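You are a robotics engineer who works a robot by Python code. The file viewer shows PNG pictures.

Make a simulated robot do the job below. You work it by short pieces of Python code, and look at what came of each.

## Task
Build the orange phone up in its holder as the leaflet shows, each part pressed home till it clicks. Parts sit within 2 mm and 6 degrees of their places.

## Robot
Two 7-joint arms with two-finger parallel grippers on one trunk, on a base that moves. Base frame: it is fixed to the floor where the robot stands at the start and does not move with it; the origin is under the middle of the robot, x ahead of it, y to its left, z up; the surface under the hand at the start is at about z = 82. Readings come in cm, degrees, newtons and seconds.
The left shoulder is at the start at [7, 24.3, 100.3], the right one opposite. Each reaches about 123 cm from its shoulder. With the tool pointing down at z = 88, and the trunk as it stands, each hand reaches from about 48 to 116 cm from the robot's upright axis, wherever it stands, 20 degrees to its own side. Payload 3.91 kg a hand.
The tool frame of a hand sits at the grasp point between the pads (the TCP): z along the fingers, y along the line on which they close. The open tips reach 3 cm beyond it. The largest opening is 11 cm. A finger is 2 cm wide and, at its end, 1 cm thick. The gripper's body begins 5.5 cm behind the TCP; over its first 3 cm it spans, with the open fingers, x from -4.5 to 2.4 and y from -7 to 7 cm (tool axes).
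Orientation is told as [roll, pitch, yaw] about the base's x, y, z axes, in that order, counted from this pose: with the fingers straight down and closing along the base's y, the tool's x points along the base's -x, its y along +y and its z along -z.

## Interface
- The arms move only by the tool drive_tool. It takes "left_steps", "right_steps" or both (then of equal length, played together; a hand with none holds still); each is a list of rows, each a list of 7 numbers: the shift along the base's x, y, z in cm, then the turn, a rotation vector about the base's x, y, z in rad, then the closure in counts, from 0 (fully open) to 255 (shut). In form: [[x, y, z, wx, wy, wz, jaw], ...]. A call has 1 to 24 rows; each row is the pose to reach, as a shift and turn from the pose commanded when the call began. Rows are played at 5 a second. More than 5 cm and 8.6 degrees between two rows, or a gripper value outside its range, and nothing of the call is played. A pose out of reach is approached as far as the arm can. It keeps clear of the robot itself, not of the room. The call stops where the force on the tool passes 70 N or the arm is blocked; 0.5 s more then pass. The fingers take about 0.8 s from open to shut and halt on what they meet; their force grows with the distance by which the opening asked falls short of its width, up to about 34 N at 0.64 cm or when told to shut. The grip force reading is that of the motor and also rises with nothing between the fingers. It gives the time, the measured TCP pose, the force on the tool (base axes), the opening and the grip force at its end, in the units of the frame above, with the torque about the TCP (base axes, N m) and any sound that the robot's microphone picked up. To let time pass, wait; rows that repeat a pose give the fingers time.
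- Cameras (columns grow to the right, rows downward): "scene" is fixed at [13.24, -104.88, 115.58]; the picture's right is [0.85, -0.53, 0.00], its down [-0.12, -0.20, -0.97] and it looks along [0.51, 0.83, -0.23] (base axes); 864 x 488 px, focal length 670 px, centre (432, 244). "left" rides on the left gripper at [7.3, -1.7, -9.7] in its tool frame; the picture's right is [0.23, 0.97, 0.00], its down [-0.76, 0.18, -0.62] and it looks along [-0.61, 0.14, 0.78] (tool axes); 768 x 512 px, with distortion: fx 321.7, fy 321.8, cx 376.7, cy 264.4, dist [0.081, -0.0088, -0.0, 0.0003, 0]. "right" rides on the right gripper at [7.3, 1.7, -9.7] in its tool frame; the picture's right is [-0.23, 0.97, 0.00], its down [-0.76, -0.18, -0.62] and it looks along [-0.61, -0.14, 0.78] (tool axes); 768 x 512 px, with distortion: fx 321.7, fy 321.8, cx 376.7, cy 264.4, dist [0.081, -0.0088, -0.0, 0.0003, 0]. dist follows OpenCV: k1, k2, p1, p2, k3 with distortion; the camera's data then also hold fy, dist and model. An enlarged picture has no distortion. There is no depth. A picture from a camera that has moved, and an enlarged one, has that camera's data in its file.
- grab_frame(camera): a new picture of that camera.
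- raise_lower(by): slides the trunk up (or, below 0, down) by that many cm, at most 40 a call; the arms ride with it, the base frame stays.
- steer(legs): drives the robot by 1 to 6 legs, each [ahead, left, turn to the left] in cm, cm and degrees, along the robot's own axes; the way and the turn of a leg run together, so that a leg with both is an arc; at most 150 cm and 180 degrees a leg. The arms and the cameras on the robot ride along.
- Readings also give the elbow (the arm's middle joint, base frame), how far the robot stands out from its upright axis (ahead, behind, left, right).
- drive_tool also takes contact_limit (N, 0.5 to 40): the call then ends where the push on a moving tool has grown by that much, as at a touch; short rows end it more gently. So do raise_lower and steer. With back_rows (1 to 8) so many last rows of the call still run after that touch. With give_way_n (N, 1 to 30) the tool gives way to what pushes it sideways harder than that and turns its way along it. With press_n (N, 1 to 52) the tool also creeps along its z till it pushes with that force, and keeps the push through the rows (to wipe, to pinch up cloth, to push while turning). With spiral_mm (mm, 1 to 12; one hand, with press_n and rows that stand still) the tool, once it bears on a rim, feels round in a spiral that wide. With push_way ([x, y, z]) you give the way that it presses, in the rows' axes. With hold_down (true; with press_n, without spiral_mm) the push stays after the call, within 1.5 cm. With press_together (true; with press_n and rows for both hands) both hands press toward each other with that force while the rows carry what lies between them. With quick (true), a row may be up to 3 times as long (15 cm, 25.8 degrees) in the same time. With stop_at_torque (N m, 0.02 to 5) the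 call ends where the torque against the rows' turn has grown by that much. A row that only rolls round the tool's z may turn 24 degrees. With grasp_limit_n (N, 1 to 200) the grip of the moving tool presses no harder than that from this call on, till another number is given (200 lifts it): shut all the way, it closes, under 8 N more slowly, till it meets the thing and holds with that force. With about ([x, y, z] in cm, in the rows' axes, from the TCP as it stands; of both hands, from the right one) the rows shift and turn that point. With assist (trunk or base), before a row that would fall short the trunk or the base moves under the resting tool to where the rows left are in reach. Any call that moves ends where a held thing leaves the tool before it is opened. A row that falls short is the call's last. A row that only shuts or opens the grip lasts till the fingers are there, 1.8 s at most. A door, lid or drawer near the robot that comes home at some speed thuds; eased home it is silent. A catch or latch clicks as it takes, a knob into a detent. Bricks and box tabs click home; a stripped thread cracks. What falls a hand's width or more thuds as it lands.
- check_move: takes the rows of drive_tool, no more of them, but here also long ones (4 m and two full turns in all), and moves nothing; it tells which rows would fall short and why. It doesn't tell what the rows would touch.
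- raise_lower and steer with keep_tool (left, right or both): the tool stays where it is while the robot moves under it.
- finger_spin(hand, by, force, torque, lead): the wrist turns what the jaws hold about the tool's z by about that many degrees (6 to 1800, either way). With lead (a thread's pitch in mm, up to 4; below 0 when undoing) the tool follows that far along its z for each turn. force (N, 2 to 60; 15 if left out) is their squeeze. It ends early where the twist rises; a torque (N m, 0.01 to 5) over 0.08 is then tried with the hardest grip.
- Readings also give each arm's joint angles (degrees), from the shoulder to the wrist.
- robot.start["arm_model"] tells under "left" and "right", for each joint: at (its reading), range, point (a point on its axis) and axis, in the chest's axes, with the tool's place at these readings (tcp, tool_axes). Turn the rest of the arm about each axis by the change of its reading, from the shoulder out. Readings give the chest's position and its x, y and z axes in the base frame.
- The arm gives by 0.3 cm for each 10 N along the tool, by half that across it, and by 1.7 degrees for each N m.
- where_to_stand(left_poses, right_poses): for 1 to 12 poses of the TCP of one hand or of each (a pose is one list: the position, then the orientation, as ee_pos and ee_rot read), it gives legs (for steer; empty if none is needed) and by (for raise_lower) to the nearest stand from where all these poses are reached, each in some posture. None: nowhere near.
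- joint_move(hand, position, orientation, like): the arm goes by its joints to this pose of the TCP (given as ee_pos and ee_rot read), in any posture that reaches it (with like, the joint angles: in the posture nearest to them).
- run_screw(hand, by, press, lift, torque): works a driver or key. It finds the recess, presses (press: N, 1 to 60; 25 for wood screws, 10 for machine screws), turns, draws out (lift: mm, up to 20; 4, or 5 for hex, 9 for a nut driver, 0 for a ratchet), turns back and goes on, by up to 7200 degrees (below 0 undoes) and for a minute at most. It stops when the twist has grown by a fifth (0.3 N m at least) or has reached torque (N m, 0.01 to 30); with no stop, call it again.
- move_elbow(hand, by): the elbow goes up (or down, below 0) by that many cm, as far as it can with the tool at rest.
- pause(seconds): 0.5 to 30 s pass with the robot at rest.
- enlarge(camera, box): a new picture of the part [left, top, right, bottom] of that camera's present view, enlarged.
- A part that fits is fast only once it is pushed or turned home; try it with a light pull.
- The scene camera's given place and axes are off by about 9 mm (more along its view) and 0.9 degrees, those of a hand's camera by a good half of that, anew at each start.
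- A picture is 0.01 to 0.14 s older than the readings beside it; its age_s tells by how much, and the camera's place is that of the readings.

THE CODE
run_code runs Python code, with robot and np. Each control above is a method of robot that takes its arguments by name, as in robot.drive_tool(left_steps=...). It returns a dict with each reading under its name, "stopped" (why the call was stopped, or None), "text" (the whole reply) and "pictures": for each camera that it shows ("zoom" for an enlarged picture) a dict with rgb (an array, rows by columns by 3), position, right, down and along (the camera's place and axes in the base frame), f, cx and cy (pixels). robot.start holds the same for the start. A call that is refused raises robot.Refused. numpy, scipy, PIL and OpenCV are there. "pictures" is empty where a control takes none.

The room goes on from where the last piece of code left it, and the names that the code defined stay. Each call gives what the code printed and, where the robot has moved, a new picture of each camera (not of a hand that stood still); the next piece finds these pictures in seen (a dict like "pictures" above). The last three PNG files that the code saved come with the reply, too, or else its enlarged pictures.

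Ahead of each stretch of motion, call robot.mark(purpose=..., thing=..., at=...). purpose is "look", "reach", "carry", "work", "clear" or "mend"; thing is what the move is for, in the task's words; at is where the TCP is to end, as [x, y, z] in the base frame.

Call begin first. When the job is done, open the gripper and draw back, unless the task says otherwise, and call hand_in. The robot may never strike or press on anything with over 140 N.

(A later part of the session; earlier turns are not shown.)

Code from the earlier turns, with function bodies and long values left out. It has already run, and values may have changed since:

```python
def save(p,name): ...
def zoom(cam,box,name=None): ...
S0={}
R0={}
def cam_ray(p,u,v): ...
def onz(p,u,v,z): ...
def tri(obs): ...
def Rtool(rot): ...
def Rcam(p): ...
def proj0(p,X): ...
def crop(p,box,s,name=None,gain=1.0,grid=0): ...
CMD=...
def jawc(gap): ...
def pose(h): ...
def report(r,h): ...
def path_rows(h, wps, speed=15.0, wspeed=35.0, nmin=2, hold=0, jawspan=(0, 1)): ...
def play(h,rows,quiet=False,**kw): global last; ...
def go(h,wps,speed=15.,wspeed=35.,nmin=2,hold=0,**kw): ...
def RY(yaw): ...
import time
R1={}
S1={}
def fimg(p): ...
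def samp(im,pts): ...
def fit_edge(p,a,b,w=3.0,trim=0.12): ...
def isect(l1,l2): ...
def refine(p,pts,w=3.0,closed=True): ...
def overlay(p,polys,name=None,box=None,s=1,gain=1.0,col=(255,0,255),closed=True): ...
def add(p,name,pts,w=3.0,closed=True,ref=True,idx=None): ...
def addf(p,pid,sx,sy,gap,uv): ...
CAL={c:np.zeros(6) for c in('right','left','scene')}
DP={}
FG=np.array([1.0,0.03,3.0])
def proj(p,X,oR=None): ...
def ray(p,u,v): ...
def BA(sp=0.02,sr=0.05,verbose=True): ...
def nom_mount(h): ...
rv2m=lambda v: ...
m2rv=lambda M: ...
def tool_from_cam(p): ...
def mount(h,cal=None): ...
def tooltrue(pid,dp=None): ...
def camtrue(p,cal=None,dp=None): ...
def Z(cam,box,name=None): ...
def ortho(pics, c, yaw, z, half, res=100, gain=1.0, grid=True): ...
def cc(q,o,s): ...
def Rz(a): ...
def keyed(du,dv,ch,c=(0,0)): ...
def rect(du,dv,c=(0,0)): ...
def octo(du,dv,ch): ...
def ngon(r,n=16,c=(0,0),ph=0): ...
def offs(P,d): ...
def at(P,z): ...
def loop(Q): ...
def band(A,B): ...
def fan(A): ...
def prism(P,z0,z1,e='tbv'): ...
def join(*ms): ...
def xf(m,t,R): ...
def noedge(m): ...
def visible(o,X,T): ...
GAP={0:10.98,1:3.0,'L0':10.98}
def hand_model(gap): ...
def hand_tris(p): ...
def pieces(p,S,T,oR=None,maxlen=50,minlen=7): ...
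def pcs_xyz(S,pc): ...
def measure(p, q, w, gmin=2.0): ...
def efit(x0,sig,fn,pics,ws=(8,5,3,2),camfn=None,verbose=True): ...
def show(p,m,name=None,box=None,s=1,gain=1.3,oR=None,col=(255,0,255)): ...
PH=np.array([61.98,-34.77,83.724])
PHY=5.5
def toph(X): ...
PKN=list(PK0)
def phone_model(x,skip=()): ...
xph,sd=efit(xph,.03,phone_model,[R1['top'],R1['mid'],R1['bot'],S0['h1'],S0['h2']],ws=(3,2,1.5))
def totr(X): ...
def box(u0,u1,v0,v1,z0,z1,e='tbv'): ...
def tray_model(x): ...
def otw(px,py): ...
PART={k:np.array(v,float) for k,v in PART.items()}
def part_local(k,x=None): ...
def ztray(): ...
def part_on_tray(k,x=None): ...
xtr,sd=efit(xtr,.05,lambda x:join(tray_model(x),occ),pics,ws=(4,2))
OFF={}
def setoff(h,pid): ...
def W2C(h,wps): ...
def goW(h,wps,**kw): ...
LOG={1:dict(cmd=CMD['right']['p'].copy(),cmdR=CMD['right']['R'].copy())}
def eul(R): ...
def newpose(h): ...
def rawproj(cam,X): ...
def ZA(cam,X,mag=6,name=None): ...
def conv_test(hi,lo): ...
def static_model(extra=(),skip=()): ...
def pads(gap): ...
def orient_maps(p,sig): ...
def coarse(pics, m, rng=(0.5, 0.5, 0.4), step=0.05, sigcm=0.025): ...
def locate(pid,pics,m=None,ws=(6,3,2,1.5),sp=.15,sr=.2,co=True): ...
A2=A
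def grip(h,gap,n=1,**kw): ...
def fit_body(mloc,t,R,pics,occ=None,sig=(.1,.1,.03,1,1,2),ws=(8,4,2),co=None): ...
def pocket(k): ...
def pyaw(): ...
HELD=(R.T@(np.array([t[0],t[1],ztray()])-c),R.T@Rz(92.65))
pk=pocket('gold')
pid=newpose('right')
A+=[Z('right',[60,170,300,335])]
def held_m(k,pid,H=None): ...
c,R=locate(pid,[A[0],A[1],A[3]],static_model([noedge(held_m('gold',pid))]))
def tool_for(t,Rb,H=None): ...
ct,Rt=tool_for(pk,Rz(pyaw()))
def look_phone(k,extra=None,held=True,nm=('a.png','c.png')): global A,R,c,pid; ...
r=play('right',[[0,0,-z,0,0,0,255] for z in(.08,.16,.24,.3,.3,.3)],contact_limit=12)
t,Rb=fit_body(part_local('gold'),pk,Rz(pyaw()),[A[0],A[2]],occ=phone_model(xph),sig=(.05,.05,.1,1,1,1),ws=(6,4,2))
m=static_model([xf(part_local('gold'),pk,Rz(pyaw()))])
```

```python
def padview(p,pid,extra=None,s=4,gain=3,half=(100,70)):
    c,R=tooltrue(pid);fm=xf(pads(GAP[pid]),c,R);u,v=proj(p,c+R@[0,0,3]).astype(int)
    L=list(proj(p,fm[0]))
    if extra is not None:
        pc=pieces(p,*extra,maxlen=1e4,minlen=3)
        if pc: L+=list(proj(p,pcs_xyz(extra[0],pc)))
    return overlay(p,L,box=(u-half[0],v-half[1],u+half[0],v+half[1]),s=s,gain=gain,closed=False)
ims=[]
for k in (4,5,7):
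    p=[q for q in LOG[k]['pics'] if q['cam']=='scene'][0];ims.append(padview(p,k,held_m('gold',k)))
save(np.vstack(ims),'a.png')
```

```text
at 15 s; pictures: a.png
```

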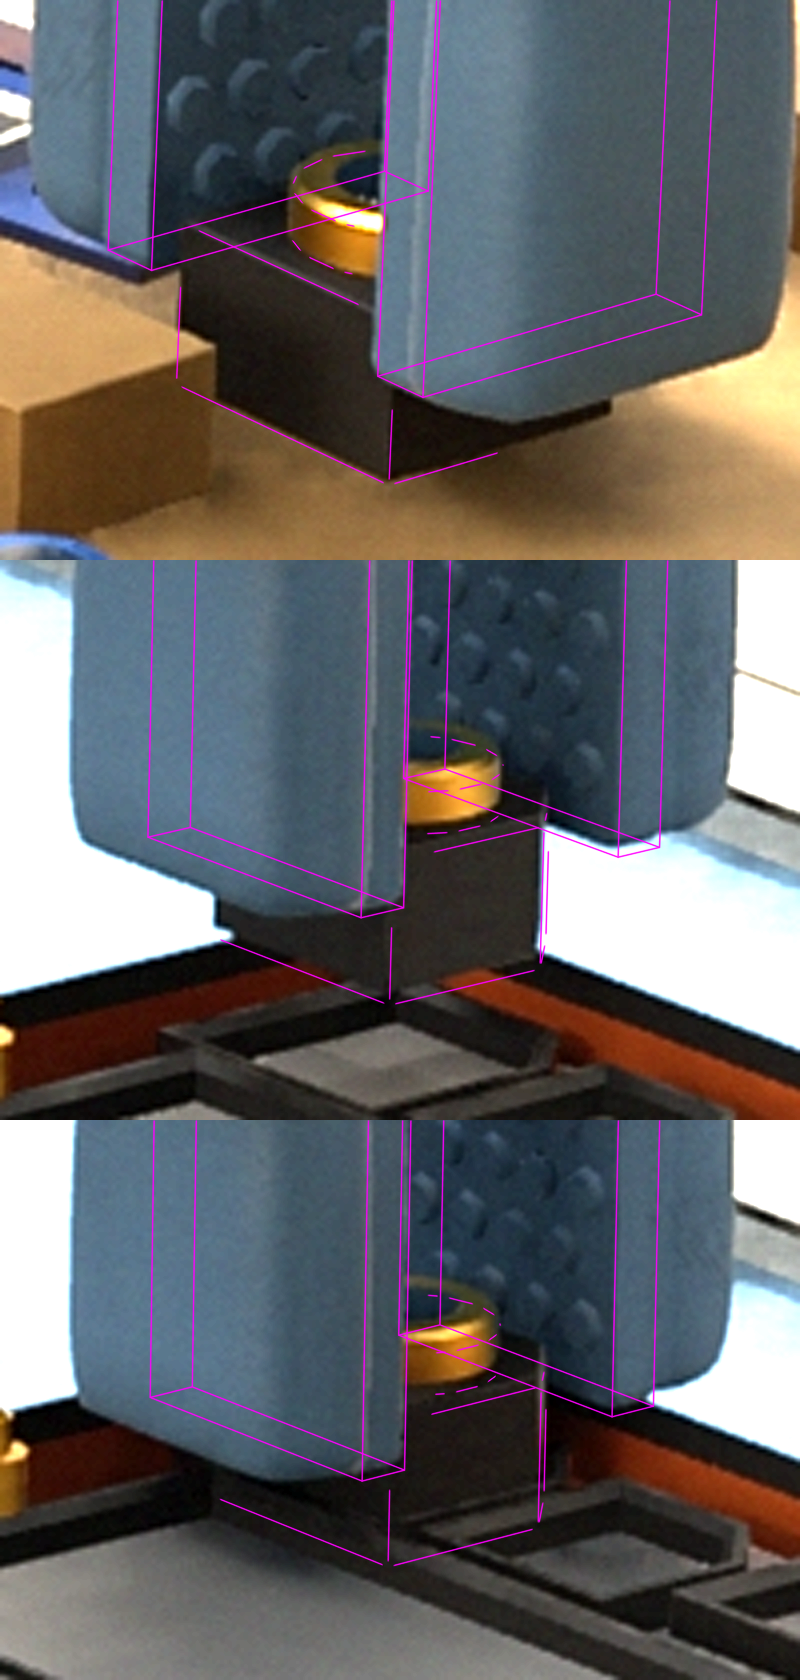

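```python
def phone_model(x,skip=()):
    h1,h2,tw=x[43:46];u0,v0,L,W,ch,zo=x[46:52];i1,i2,zr,ch2=x[52:56];pu,pv,pr,pz=x[56:60];dyaw,dz,zr1=x[60:63]
    ms=[]
    polys={k:keyed(*x[5*i+2:5*i+5],x[5*i:5*i+2]) for i,k in enumerate(PKN)};polys['mot']=ngon(x[42],12,x[40:42])
    for k,P in polys.items():
        O=offs(P,tw);A,B,C,D=at(P,0),at(P,h1),at(O,h2),at(O,0)
        m=(np.concatenate([loop(A),loop(B),loop(C),loop(D)]),np.concatenate([band(A,B),band(B,C),band(C,D)]))
        ms.append(noedge(m) if k in skip else m)
    O=octo(L,W,ch)+(u0,v0);R1_=octo(L-2*i1,W-2*i1,ch2)+(u0,v0);R2=offs(R1_,i1-i2)
    Q=[at(O,-.5),at(O,zo),at(R1_,zo),at(R1_,zr1),at(R2,zr),at(R2,zo),at(R2,0)]
    ms.append((np.concatenate([loop(q) for q in Q[1:]]),np.concatenate([band(a,b) for a,b in zip(Q[:-1],Q[1:])])))
    for s in(1,-1):
        ms.append(prism(ngon(pr,10,(pu,v0+s*pv)),0,pz,'t'));ms.append(noedge(prism(ngon(.13,6,(pu,v0+s*pv)),pz,pz+.33)))
    ms.append((np.zeros((0,2,3)),fan(at(O,-.002))))
    return xf(join(*ms),PH+[0,0,dz],Rz(PHY+dyaw))
if len(xph)==62: xph=np.r_[xph,.58]
def pad_edges(gap,fg):
    S=[]
    for s in(1,-1):
        y=s*(gap/2+fg[1]);w=fg[0];z=fg[2]
        S+=[[(-w+.08,y,z),(w-.08,y,z)],[(w,y+s*.06,z),(w,y+s*.3,z)],[(-w,y+s*.06,z),(-w,y+s*.3,z)],[(w,y,z-.08),(w,y,z-1.5)],[(-w,y,z-.08),(-w,y,z-1.5)]]
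    g=gap/2+fg[1]
    T=join(*[prism(rect(2*fg[0]-.01,1.0,(0,s*(g+.505))),-5,fg[2]-.005) for s in(1,-1)])[1]
    return np.array(S,float),T
def global_fit(pics,names,ws=(4,2.5,1.5),free=('scene','right'),iters=4):
    pids=sorted({p['pid'] for p in pics if p['cam']!='scene'},key=str)
    blocks={**{('cal',c):(CAL[c],[.01]*3+[.5]*3) for c in free},**{('dp',k):(DP[k],[.0025]*3+[.15]*3) for k in pids},('fg',):(FG,[.03,.03,.002]),('ph',):(xph,.05),('tr',):(xtr,.05),**{('pt',k):(PART[k],[.1,.1,2]+[.03]*(len(PART[k])-3)) for k in names}}
    keys=list(blocks);x=np.concatenate([blocks[k][0] for k in keys]);sig=np.concatenate([np.ones(len(blocks[k][0]))*blocks[k][1] for k in keys])
    ix={};i=0
    for k in keys: ix[k]=slice(i,i+len(blocks[k][0]));i=ix[k].stop
    x0=x.copy()
    for k in pids: x0[ix['dp',k]]=0
    sig[ix['ph',].start+60]=.3;sig[ix['tr',].start+22]=.3;sig[ix['ph',].start+61]=.2;sig[ix['tr',].start+21]=.2
    def model(k,x,p):
        if k==('ph',): return phone_model(x[ix[k]],skip=p.get('placed',()))
        if k==('tr',): return tray_model(x[ix[k]])
        if k[0]=='pt': return part_on_tray(k[1],x[ix[k]])
        return xf(pad_edges(GAP[k[1]],x[ix['fg',]]),*tooltrue(k[1],x[ix['dp',k[1]]]))
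    cam=lambda p,x:camtrue(p,x[ix['cal',p['cam']]] if p['cam'] in free else None,None if p['cam']=='scene' else x[ix['dp',p['pid']]])
    for w in ws:
        terms=[]
        for p in pics:
            ks=[('ph',),('tr',)]+[('pt',k) for k in names if k not in p.get('gone',())]
            ms={k:model(k,x,p) for k in ks};T=np.concatenate([m[1] for m in ms.values()]+[p.get('occ',np.zeros((0,3,3)))]);oR=cam(p,x)
            for k,m in ms.items():
                pc=pieces(p,m[0],T,oR,maxlen=80)
                if pc and not p.get('padsonly'): terms.append((p,k,pc,*measure(p,proj(p,pcs_xyz(m[0],pc),oR),w)))
            hp=p['pid'] if p['cam']!='scene' else p.get('hpid')
            if hp in pids:
                k=('pad',hp);m=model(k,x,p);q=dict(p,cam='scene',hpid=None);pc=pieces(q,m[0],np.concatenate([T,m[1]]),oR,maxlen=25)
                if p['cam']!='scene': pc=[a for a in pc if a[0]%5 in(0,1) and not (a[0]==0 and GAP[hp]<6)]
                if pc: terms.append((p,k,pc,*measure(p,proj(p,pcs_xyz(m[0],pc),oR),w+1)))
        c=max(.6,w/4)
        for it in range(iters):
            H=np.diag(1/sig**2);b=-(x-x0)/sig**2;E=[];cache={}
            for p,k,pc,pt,n,wt in terms:
                mk=[k] if k[0]!='pad' else [('fg',),('dp',k[1])];ck=([('cal',p['cam'])] if p['cam'] in free else [])+([] if p['cam']=='scene' else [('dp',p['pid'])])
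                mi={j for a in mk for j in range(ix[a].start,ix[a].stop)};ci={j for a in ck for j in range(ix[a].start,ix[a].stop)}
                def f(j):
                    y=x.copy()
                    if j is not None: y[j]+=1e-5
                    key=(k,j if j in mi else None,p.get('placed',()))
                    if key not in cache: cache[key]=model(k,y,p)[0]
                    return ((proj(p,pcs_xyz(cache[key],pc),cam(p,y)).mean(1)-pt)*n).sum(1)
                e=f(None);js=sorted(mi|ci);J=np.array([(f(j)-e)/1e-5 for j in js]).T
                cc_=c*(2 if k[0]=='pad' else 1);W=wt**2/(1+(e/cc_)**2)/.36
                H[np.ix_(js,js)]+=J.T@(J*W[:,None]);b[js]-=J.T@(W*e);E.append((k,p,e[wt>0]))
            x=x+np.linalg.solve(H,b)
        print(w,np.median(np.abs(np.concatenate([e[2] for e in E]))),[(k[1],p['cam'][0],round(float(np.median(np.abs(e))),1)) for k,p,e in E if k[0]=='pad' and len(e)])
        for k in keys: blocks[k][0][:]=x[ix[k]]
    sd=np.sqrt(np.diag(np.linalg.inv(H)))
    for k in keys:
        v=x[ix[k]]
        if k[0] in('cal','dp'): print(k,np.degrees(v[:3]),v[3:],'sd',sd[ix[k]][3:])
        else: print(k,v)
for p in S0.values(): p['hpid']=0
for p in S1.values(): p['hpid']=1
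pics=[R0['a'],R0['b'],R0['f1'],R0['f2'],R1['top'],R1['mid'],R1['bot'],R1['b'],R1['f'],R1['g'],S0['h1'],S0['h2'],S0['t1'],S0['t2'],S0['f'],S1['f'],A2[0],A2[2],A2[3],A2[4],A2[5]]
for k in(5,7):
    for p in LOG[k]['pics']:
        p['gone']=('gold',);p['occ']=held_m('gold',k)[1];pics.append(p)
GP=pics
t0=time.time();global_fit(GP,list(PART));print(time.time()-t0)
```

```text
4 0.2105437068758899 [(0, 'r', 0.1), (0, 'r', 0.1), (1, 'r', 0.3), (1, 'r', 0.1), (1, 'r', 0.0), (0, 's', 0.1), (1, 's', 0.3), (2, 'r', 0.6), (2, 's', 0.4), (2, 'r', 0.3), (5, 'r', 1.8), (5, 'r', 1.0), (5, 's', 0.2), (7, 'r', 0.4), (7, 'r', 0.2), (7, 's', 0.8)]
2.5 0.18964407353224727 [(0, 'r', 0.1), (0, 'r', 0.1), (1, 'r', 0.3), (1, 'r', 0.1), (1, 'r', 0.0), (0, 's', 0.1), (1, 's', 0.3), (2, 'r', 0.6), (2, 's', 0.5), (2, 'r', 0.3), (5, 'r', 1.8), (5, 'r', 1.0), (5, 's', 0.2), (7, 'r', 0.5), (7, 'r', 0.2), (7, 's', 0.8)]
1.5 0.1890799061205033 [(0, 'r', 0.1), (0, 'r', 0.1), (1, 'r', 0.3), (1, 'r', 0.1), (1, 'r', 0.0), (0, 's', 0.1), (1, 's', 0.3), (2, 'r', 0.6), (2, 's', 0.5), (2, 'r', 0.3), (5, 'r', 1.8), (5, 'r', 1.0), (5, 's', 0.2), (7, 'r', 0.5), (7, 'r', 0.2), (7, 's', 0.8)]
('cal', 'scene') [ 0.045  0.262 -0.33 ] [2.076 0.813 0.308] sd [0.075 0.019 0.053]
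('cal', 'right') [-0.133 -0.151 -0.242] [-0.262  0.398  0.379] sd [0.014 0.016 0.009]
('dp', 0) [-0.024  0.044 -0.032] [-0.035 -0.052 -0.047] sd [0.032 0.023 0.017]
('dp', 1) [ 0.048  0.017 -0.052] [-0.085  0.04  -0.071] sd [0.014 0.014 0.012]
('dp', 2) [ 0.014 -0.011 -0.05 ] [-0.228  0.052 -0.022] sd [0.013 0.012 0.008]
('dp', 5) [ 0.01   0.085 -0.03 ] [-0.209 -0.206 -0.044] sd [0.015 0.016 0.011]
('dp', 7) [-0.075 -0.009  0.02 ] [-0.229 -0.149  0.06 ] sd [0.015 0.016 0.01 ]
('fg',) [0.972 0.07  3.   ]
('ph',) [ 7.326  2.577  1.636  1.64   0.413  7.324  0.686  1.336  1.337  0.409  7.576 -1.155  0.943  1.539  0.365  7.477 -2.895  1.04   1.043  0.364  4.687
 -0.009  3.031  6.017  0.61  -0.886 -0.008  7.213  5.817  0.71  -6.263  1.582  2.637  3.627  0.614 -7.01  -2.05   1.537  2.733  0.519 -5.414 -1.998
  0.571  0.197  0.274  0.143  0.206 -0.009 17.335  8.372  0.601  0.396  0.323  0.424  0.645  0.413  4.736  3.336  0.238  0.611  0.002 -0.07   0.564]
('tr',) [-11.577  10.976  -7.849   8.051   7.541   8.518  -2.166   2.793   1.363   2.749   1.315   5.678  -4.213  -3.621   0.035   0.605   1.464   2.653
  -5.355  -2.984   0.801  -0.072   0.02 ]
('pt', 'gold') [ 67.215 -47.066  92.419   1.589   1.586   0.402   0.873   0.588   0.269]
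('pt', 'blue') [  62.4    -49.875 -132.399    1.288    1.288    0.393    0.873    0.437    0.251]
('pt', 'ear') [ 53.171 -44.602 182.761   0.888   1.486   0.344   0.583]
('pt', 'F') [ 62.045 -41.942 203.864   0.987   0.982   0.341   0.681]
('pt', 'spk') [ 62.791 -45.678  19.026   1.485   2.68    0.498   0.774]
('pt', 'mot') [ 56.05  -43.579  -0.      1.057   1.04    0.      0.437]
13.22699236869812
at 15 s; pictures: none, as the robot has not moved
```

```python
setoff('right',7)
OFF['right']=(OFF['right'][0]+[0,0,.33],OFF['right'][1])
pk=pocket('gold');print(pk)
j=jawc(2.2)
r=play('right',[[0,0,.33,0,0,0,255],[0,0,.33,0,0,0,j],[0,0,.8,0,0,0,j],[0,0,1.25,0,0,0,j],[0,0,1.25,0,0,0,255]])
def press(h,xy,ztop,F,R=None,speed=1.2):
    # closed tips: go down until F newtons
    r=goW(h,[([xy[0],xy[1],ztop+3-.036*F],R,None)],speed=speed,hold=2,contact_limit=min(40,F+8))
    return r
r=press('right',pk,pk[2]+1.16,14)
```

```text
off [ 0.285  0.119 -0.472] [ 0.137  0.057 -0.298]
[ 69.025 -31.503  83.654]
{'time_s': 17.8, 'stopped': None, 'ee_pos': [69.15, -31.33, 88.21], 'ee_rot': [0.0, 0.3, -84.5], 'wrist_force': [1.0, -0.3, -0.8], 'ft_torque': [-0.03, -0.02, 0.0], 'finger_gap': 0.0, 'finger_force': 17.2}
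    right joints allow a turn about the tool's z of : [50.0, -310.0]
    heard : snap
{'time_s': 19.6, 'stopped': None, 'ee_pos': [69.28, -31.44, 87.71], 'ee_rot': [0.0, 0.2, -84.5], 'wrist_force': [-2.4, -1.8, 15.0], 'ft_torque': [-0.08, 0.08, 0.04], 'finger_gap': 0.0, 'finger_force': 17.0}
    left_mean force : [-0.03, -0.13, 0.47]
    right_mean force : [-2.36, -2.73, 14.27]
    right joints allow a turn about the tool's z of : [50.0, -310.0]
at 20 s; pictures: scene, right
```

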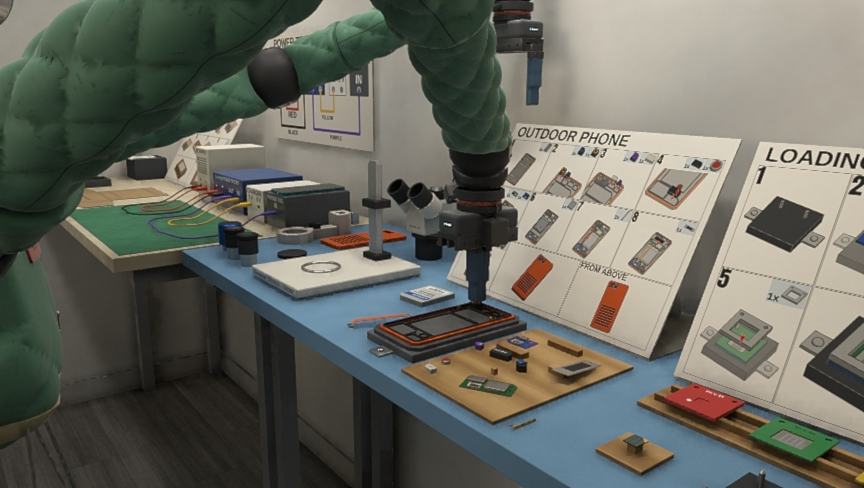

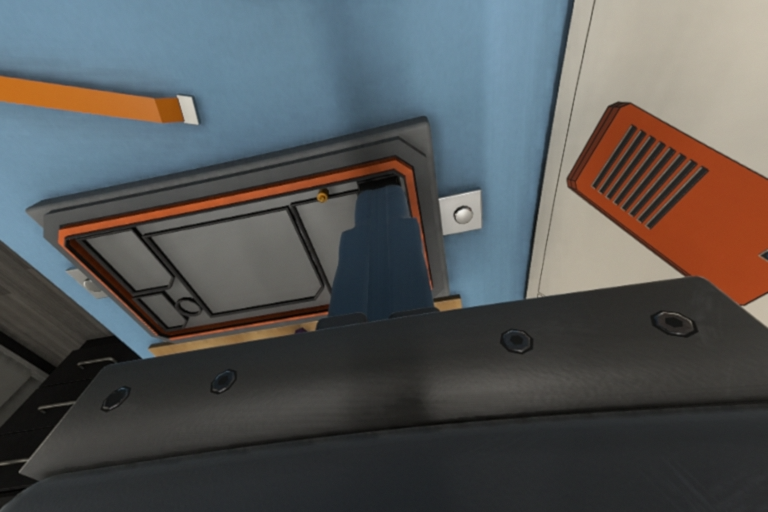

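```python
print(r['text'][-900:])
look_phone('gold',held=False)
print('tip above floor',c[2]-3-pk[2])
m=static_model([xf(part_local('gold'),pk,Rz(pyaw()))])
show(A[0],m,'a.png',s=1.5,gain=2.5);save(np.vstack([padview(A[2],pid,m),crop(A[2],(332,174,532,314),4,gain=3)]),'c.png')
```

```text
1, 0.0]
left_wrist_force: [0.1, -0.3, -0.3]
left_mean force: [-0.03, -0.13, 0.47]
left_ft_torque: [0.01, -0.01, 0.0]
left_finger_gap: 10.98
left_finger_force: 0.0
left_joint angles: [106.4, 3.3, -76.3, 58.1, -83.6, 110.6, -122.0]
left_elbow: [58.51, 23.85, 116.37]
right_ee_pos: [69.28, -31.44, 87.71]
right_ee_rot: [0.0, 0.2, -84.5]
right_wrist_force: [-2.4, -1.8, 15.0]
right_mean force: [-2.36, -2.73, 14.27]
right_ft_torque: [-0.08, 0.08, 0.04]
right_finger_gap: 0.0
right_finger_force: 17.0
right_joint angles: [-39.9, 134.3, 32.7, 115.1, 114.9, -63.1, 130.8]
right_elbow: [34.44, -61.43, 128.86]
right joints allow a turn about the tool's z of: [50.0, -310.0]
trunk travel left (down, up): [-44.8, 49.2]
robot x, y, heading: [-0.07, -0.24, 0.0]
stands out: [94.0, 27.0, 32.7, 72.0]
chest position: [0.9, -0.35, 100.35]
chest axes: [[1.0, 0.0, -0.0088], [0.0, 1.0, 0.003], [0.0088, -0.003, 1.0]]
  fit: 677/686 pieces, median 0.12px, <1px 0.95
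  tool [ 69.09  -31.582  87.851] [ -0.003   0.216 -84.413] | -cam [-0.227 -0.106  0.003] [ 0.112 -0.044 -0.036] | -ee [-0.19  -0.142  0.141] [0.016 0.004 0.087]
  off [ 0.22   0.199 -0.683] [-0.02  -0.19  -0.377]
tip above floor 1.197039052372432
at 20 s; pictures: a.png, c.png
```

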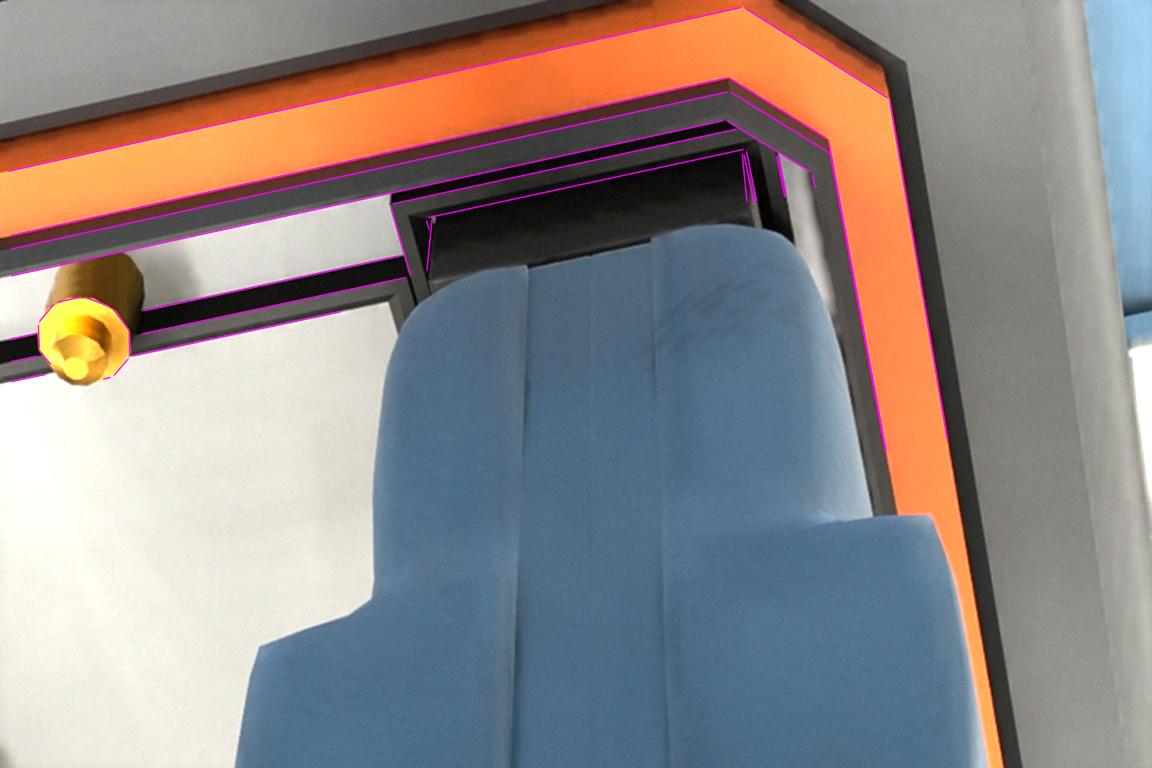

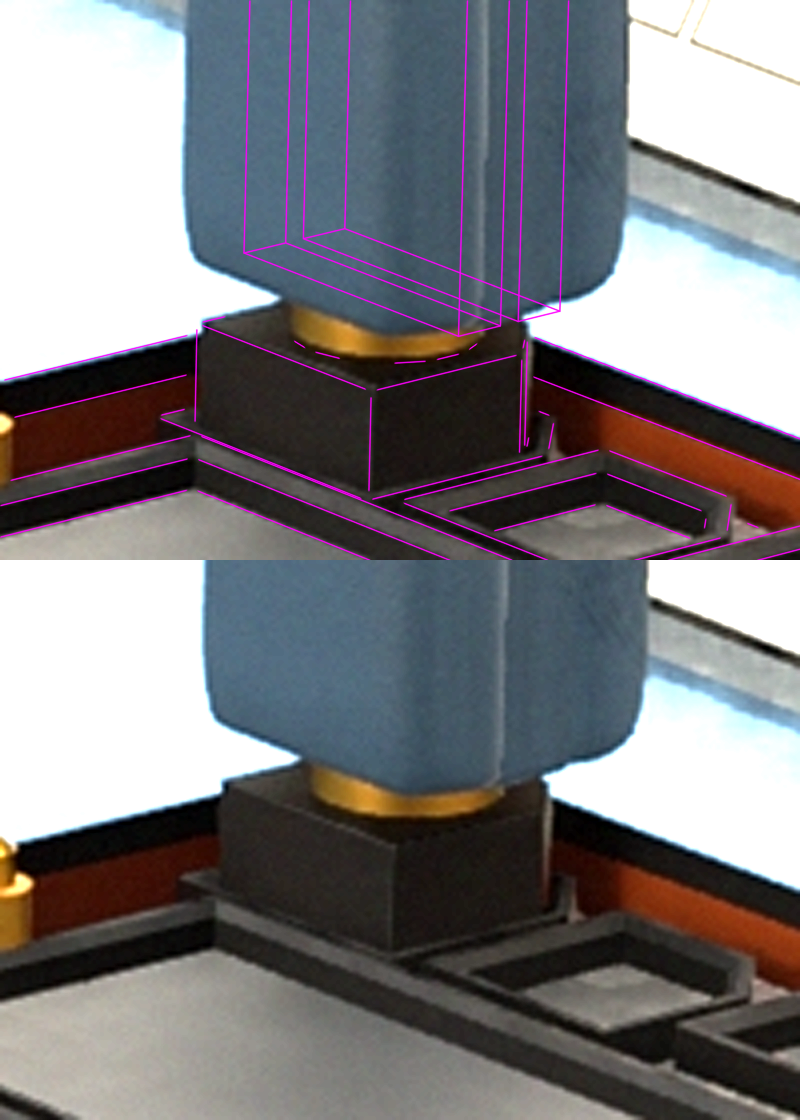

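```python
r=play('right',[[.03*k,.035*k,-.33*k,0,0,0,255] for k in(.33,.66,1,1,1)],contact_limit=16)
```

```text
{'time_s': 20.8, 'stopped': None, 'ee_pos': [69.27, -31.42, 87.7], 'ee_rot': [0.0, 0.1, -84.5], 'wrist_force': [-3.4, -6.4, 21.6], 'ft_torque': [-0.17, 0.07, -0.05], 'finger_gap': 0.0, 'finger_force': 17.2}
    left_mean force : [-0.1, 0.02, 0.17]
    right_mean force : [-2.17, -6.92, 23.2]
    right joints allow a turn about the tool's z of : [50.0, -310.0]
at 21 s; pictures: scene
```

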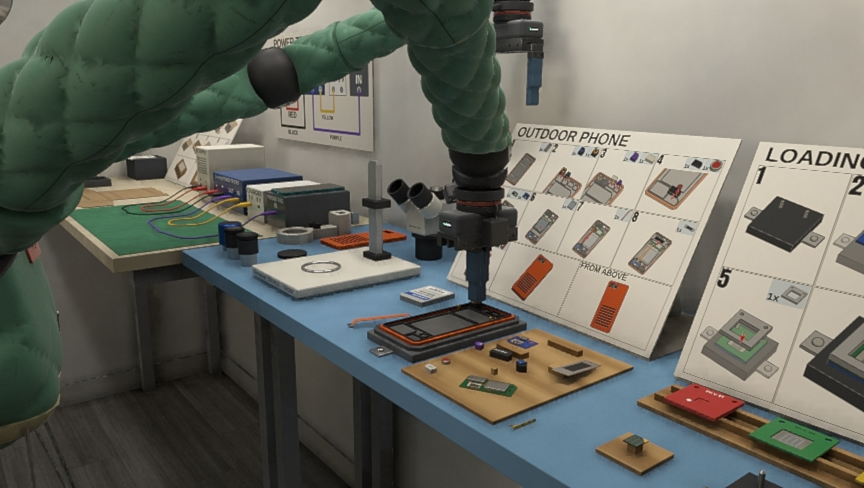

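```python
OFF['right']=(np.array([.24,.15,-.17]),OFF['right'][1])
def rowsW(h,L):
    c=CMD[h];return [[*(np.array(p)+OFF[h][0]-c['p']),0,0,0,jawc(g)] for p,g in L]
P=lambda z:pk+[0,0,3+z]
r=play('right',rowsW('right',[(P(1.0),0),(P(1.45),0),(P(1.45),2.2),(P(1.1),2.2),(P(.8),2.2),(P(.71),2.2),(P(.71),2.2)]))
r=play('right',rowsW('right',[(P(.71),0)]*4))
r=play('right',rowsW('right',[(P(.75),0),(P(.79),0)]+[(P(.83),0)]*4))
look_phone('gold',held=False)
print('tip above floor',c[2]-3-pk[2])
m=static_model([xf(part_local('gold'),pk,Rz(pyaw()))])
show(A[0],m,'a.png',s=1.5,gain=2.5);save(padview(A[2],pid,m),'c.png')
```

```text
{'time_s': 22.8, 'stopped': None, 'ee_pos': [69.29, -31.1, 87.32], 'ee_rot': [-0.3, 0.0, -84.5], 'wrist_force': [-0.6, 1.2, 0.1], 'ft_torque': [0.03, 0.04, -0.02], 'finger_gap': 2.21, 'finger_force': 0.1}
    right joints allow a turn about the tool's z of : [50.0, -310.0]
{'time_s': 24.2, 'stopped': None, 'ee_pos': [69.32, -31.27, 87.24], 'ee_rot': [-0.3, 0.2, -85.0], 'wrist_force': [-1.8, 0.6, -0.3], 'ft_torque': [-0.02, 0.03, -0.01], 'finger_gap': 1.51, 'finger_force': 11.5}
    left_mean force : [0.03, -0.24, 0.08]
    right_mean force : [-0.63, 0.09, -0.03]
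    right joints allow a turn about the tool's z of : [50.0, -310.0]
    heard : pop
{'time_s': 26.3, 'stopped': None, 'ee_pos': [69.04, -31.26, 87.27], 'ee_rot': [-0.2, 0.2, -85.0], 'wrist_force': [-0.1, -0.1, -1.0], 'ft_torque': [-0.05, -0.1, 0.01], 'finger_gap': 1.51, 'finger_force': 12.0}
    left_mean force : [0.06, 0.1, -0.16]
    right_mean force : [0.1, -0.29, 0.66]
    right joints allow a turn about the tool's z of : [50.0, -310.0]
  fit: 582/588 pieces, median 0.13px, <1px 0.95
  tool [ 69.028 -31.406  87.319] [ -0.256   0.109 -84.978] | -cam [-0.13  -0.149  0.027] [ 0.143  0.054 -0.174] | -ee [-0.012 -0.146  0.049] [-0.095  0.047  0.022]
  off [ 0.237  0.053 -0.004] [ 0.108 -0.433  0.188]
tip above floor 0.6644057273033042
at 26 s; pictures: scene, right, a.png, c.png
```

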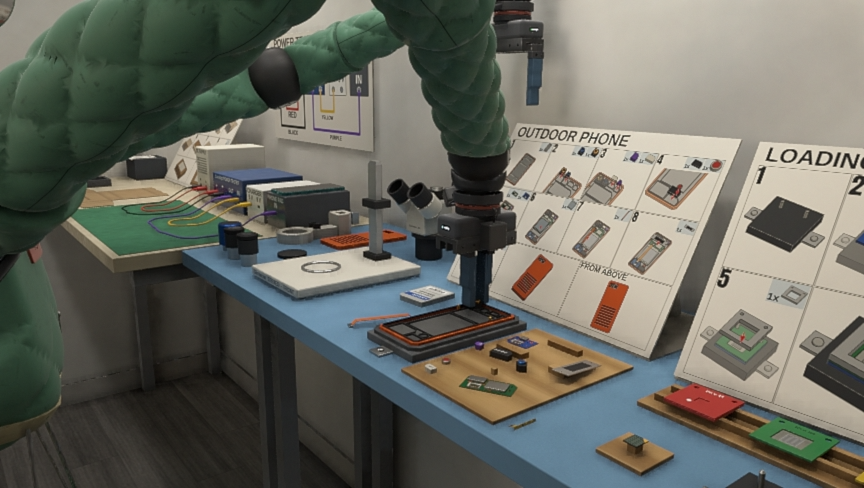

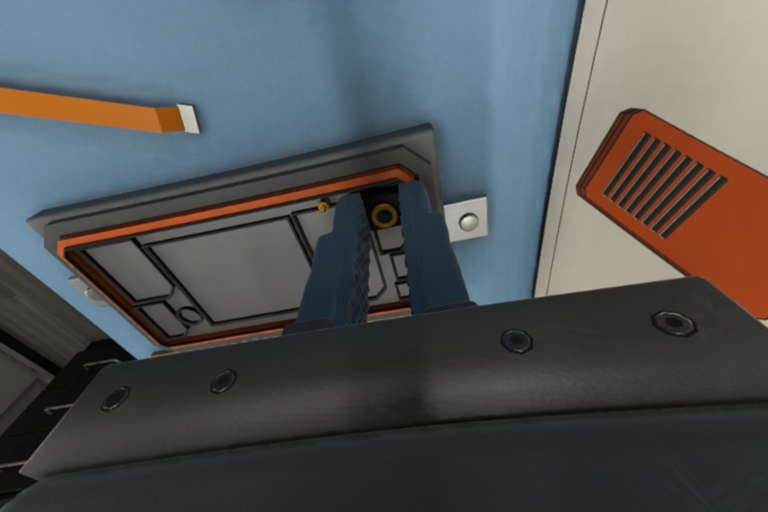

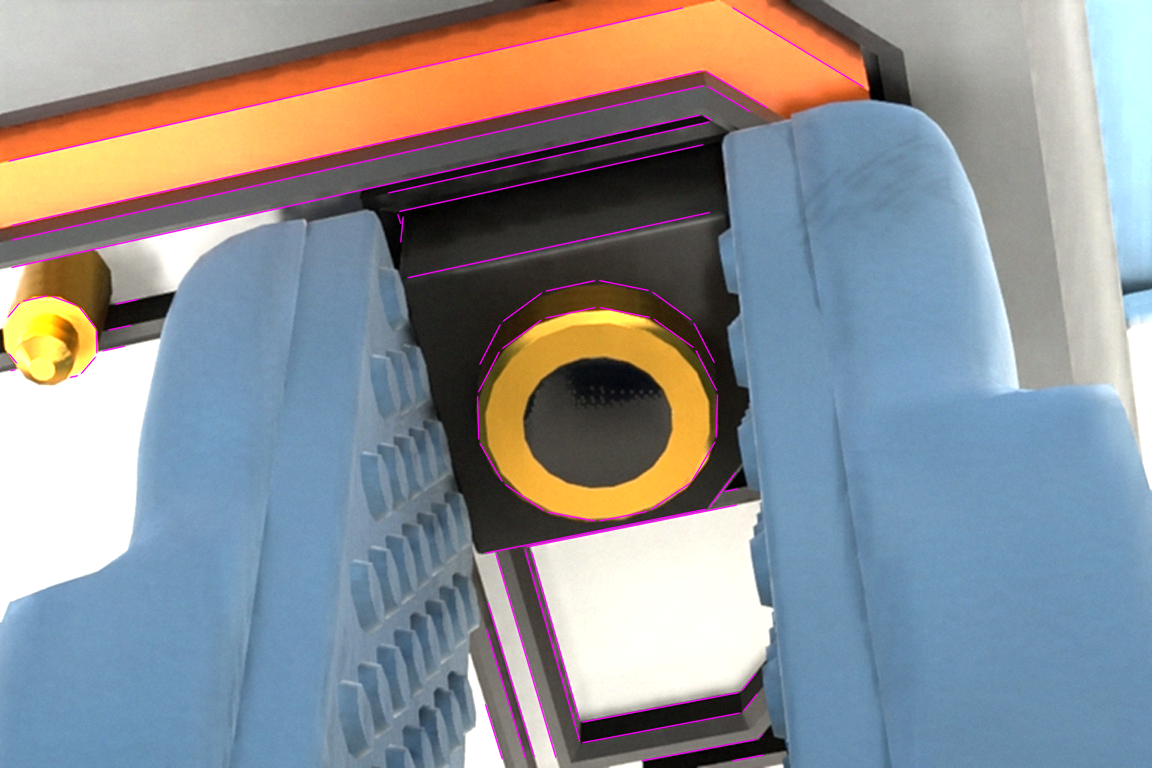

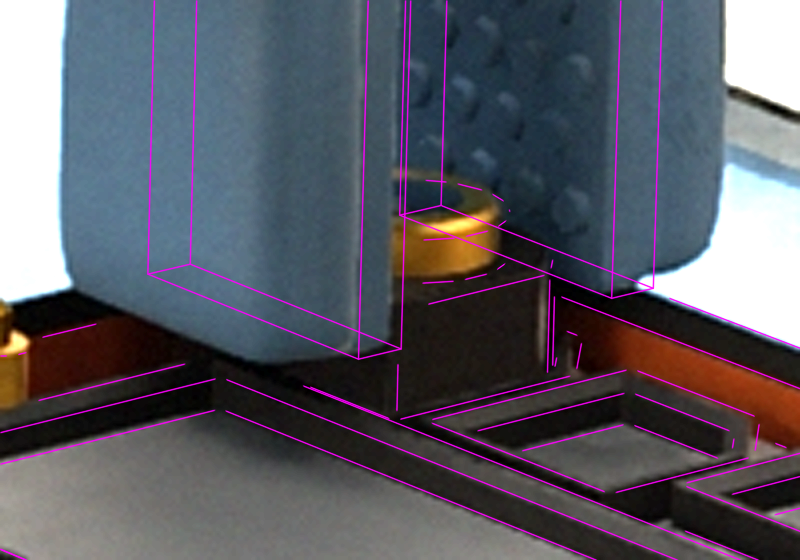

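```python
t,Rb=fit_body(part_local('gold'),pk+[0,0,.03],Rz(pyaw()),[A[0],A[2]],occ=phone_model(xph),sig=(.05,.05,.05,1,1,1),ws=(4,2));print((t-pk)@Rz(pyaw()))
HELD=(R.T@(t-c),R.T@Rb)
robot.mark(purpose='mend',thing='gold-ring camera',at=list(map(float,c)))
r=go('right',[(CMD['right']['p']+[0,0,1.1],None,None)],speed=2.5,hold=1)
look_phone('gold')
t,Rb=fit_body(part_local('gold'),c+R@HELD[0],R@HELD[1],[A[0],A[2]],sig=(.05,.05,.05,1,1,1),ws=(4,2));print((t-pk)@Rz(pyaw()))
print(R.T@(t-c),HELD[0])
m=static_model([xf(part_local('gold'),t,Rb)])
show(A[0],m,'a.png',s=1.5,gain=2.5);save(padview(A[2],pid,m),'c.png')
```

```text
fit: 38/41 pieces, median 0.42px, <1px 0.78
  body [ 69.023 -31.491  83.682] [0.349 0.125 4.871] sd [0.011 0.014 0.02  0.277 0.54  0.488]
[-0.     0.012  0.028]
{'time_s': 27.6, 'stopped': None, 'ee_pos': [69.24, -31.24, 88.41], 'ee_rot': [-0.3, 0.2, -85.0], 'wrist_force': [0.0, 0.6, -0.4], 'ft_torque': [-0.03, 0.0, 0.02], 'finger_gap': 1.51, 'finger_force': 12.6}
    right joints allow a turn about the tool's z of : [50.0, -310.0]
  fit: 697/710 pieces, median 0.13px, <1px 0.94
  tool [ 69.057 -31.457  88.557] [ -0.309   0.153 -84.95 ] | -cam [-0.125 -0.087  0.141] [ 0.043 -0.048  0.001] | -ee [-0.183 -0.217  0.147] [-0.047  0.005  0.05 ]
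  off [ 0.208  0.104 -0.143] [ 0.069 -0.49   0.16 ]
  part-pocket (phone axes) [ 0.021 -0.039  1.267]
  fit: 47/49 pieces, median 0.46px, <1px 0.86
  body [ 69.047 -31.545  84.915] [0.327 0.273 4.616] sd [0.008 0.007 0.012 0.201 0.445 0.344]
[ 0.018 -0.045  1.261]
[-0.097  0.001  3.642] [-0.092  0.004  3.636]
at 28 s; pictures: scene, right, a.png, c.png
```

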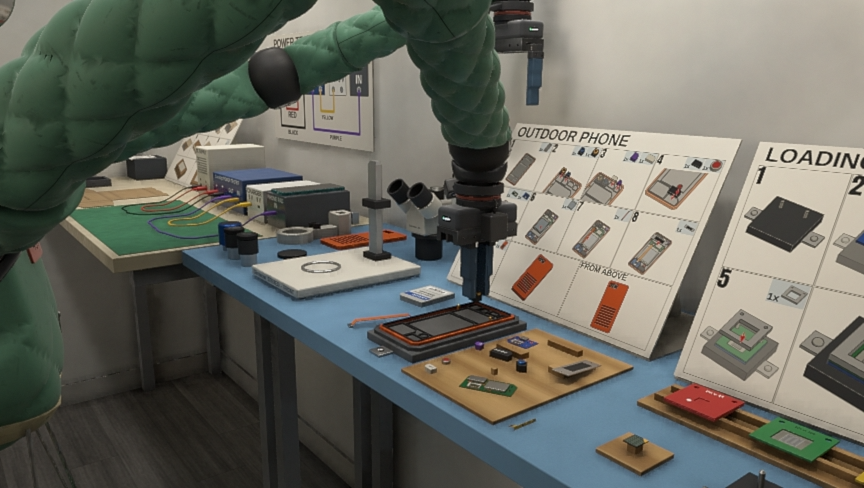

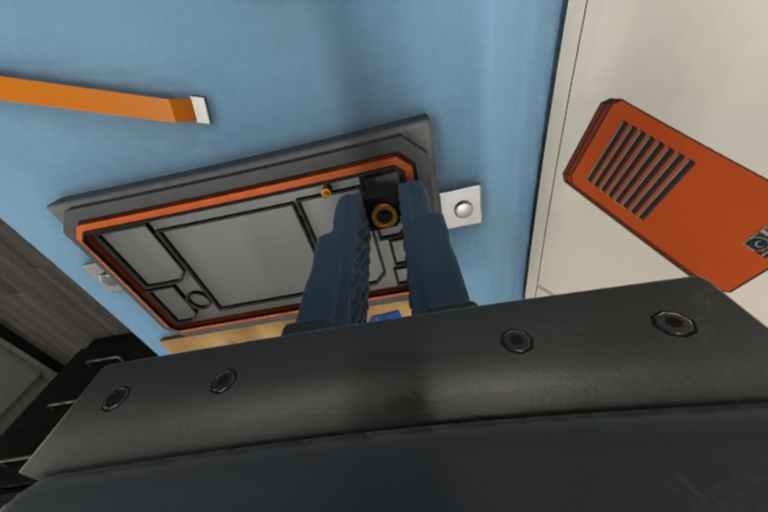

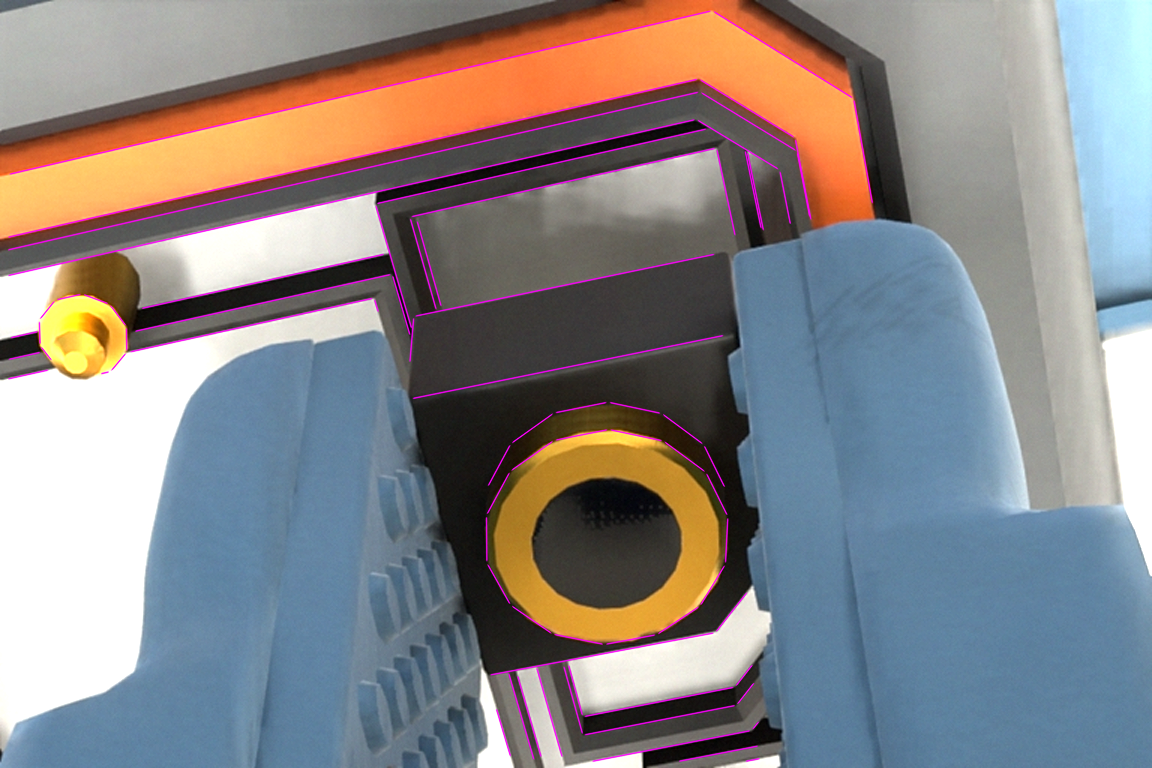

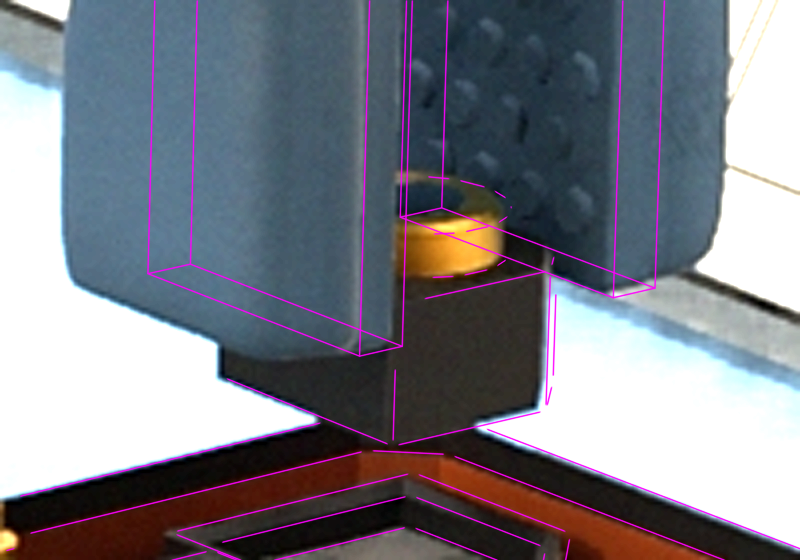

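```python
HELD=(R.T@(t-c),RY(-90).T)
ct,Rt=tool_for(pk,Rz(pyaw()));print(ct,eul(Rt))
r=goW('right',[(ct+[0,0,.6],Rt,None),(ct+[0,0,.05],Rt,None)],speed=1.5,hold=2,contact_limit=3)
look_phone('gold')
e=(c+R@HELD[0]-pk)
if e[2]<.17:
    r=grip('right',2.15)
    robot.mark(purpose='work',thing='gold-ring camera',at=list(map(float,pk+[0,0,4.2])))
    cc0=np.array([c[0],c[1],pk[2]+3])
    r=play('right',rowsW('right',[(cc0+[0,0,1.1],2.15),(cc0+[0,0,1.55],2.15),(cc0+[0,0,1.6],0),(cc0+[0,0,1.6],0)]))
    r=press('right',cc0-[.02,.03,0],pk[2]+1.19,10)
```

```text
[ 69.014 -31.406  87.296] [  0.      0.    -84.498]
{'time_s': 29.8, 'stopped': "stopped in row 8 (right hand): the force on the tool changed by as much as was asked; the commanded pose now lies on the row's line, as far along as the tool got", 'ee_pos': [69.15, -31.26, 87.26], 'ee_rot': [0.0, 0.0, -84.5], 'wrist_force': [0.6, 0.2, -1.1], 'ft_torque': [0.0, -0.05, -0.03], 'finger_gap': 1.51, 'finger_force': 12.1}
    right joints allow a turn about the tool's z of : [50.0, -310.0]
    heard : snap
    stopped in row 8 (right hand) : the force on the tool changed by as much as was asked; the commanded pose now lies on the row's line, as far along as the tool got
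  fit: 637/649 pieces, median 0.13px, <1px 0.96
  tool [ 69.017 -31.397  87.312] [ -0.095  -0.058 -84.499] | -cam [-0.178 -0.088 -0.159] [ 0.027  0.158 -0.08 ] | -ee [-0.133 -0.137  0.052] [-0.067  0.089  0.001]
  off [ 0.133  0.137 -0.052] [ 0.136 -0.579  0.161]
  part-pocket (phone axes) [-0.002  0.005  0.017]
{'time_s': 30.3, 'stopped': None, 'ee_pos': [69.06, -31.19, 87.28], 'ee_rot': [-0.1, 0.0, -84.5], 'wrist_force': [-0.2, -0.5, -0.7], 'ft_torque': [0.04, -0.02, -0.01], 'finger_gap': 2.1, 'finger_force': 0.0}
    left_mean force : [-0.61, 0.03, 0.01]
    right_mean force : [-0.05, -0.07, -0.34]
    right joints allow a turn about the tool's z of : [50.0, -310.0]
{'time_s': 32.3, 'stopped': None, 'ee_pos': [69.09, -31.14, 88.23], 'ee_rot': [0.0, 0.0, -84.4], 'wrist_force': [-0.4, 0.0, 0.2], 'ft_torque': [-0.02, 0.0, 0.01], 'finger_gap': 0.0, 'finger_force': 16.6}
    right joints allow a turn about the tool's z of : [50.0, -310.0]
{'time_s': 34.1, 'stopped': None, 'ee_pos': [69.03, -31.15, 87.78], 'ee_rot': [0.1, 0.1, -84.4], 'wrist_force': [0.1, 1.2, 6.9], 'ft_torque': [0.05, 0.02, -0.01], 'finger_gap': 0.0, 'finger_force': 16.2}
    left_mean force : [0.04, 0.19, -0.45]
    right_mean force : [-0.05, 1.72, 7.11]
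    right joints allow a turn about the tool's z of : [50.0, -310.0]
at 34 s; pictures: scene, right, a.png, c.png
```

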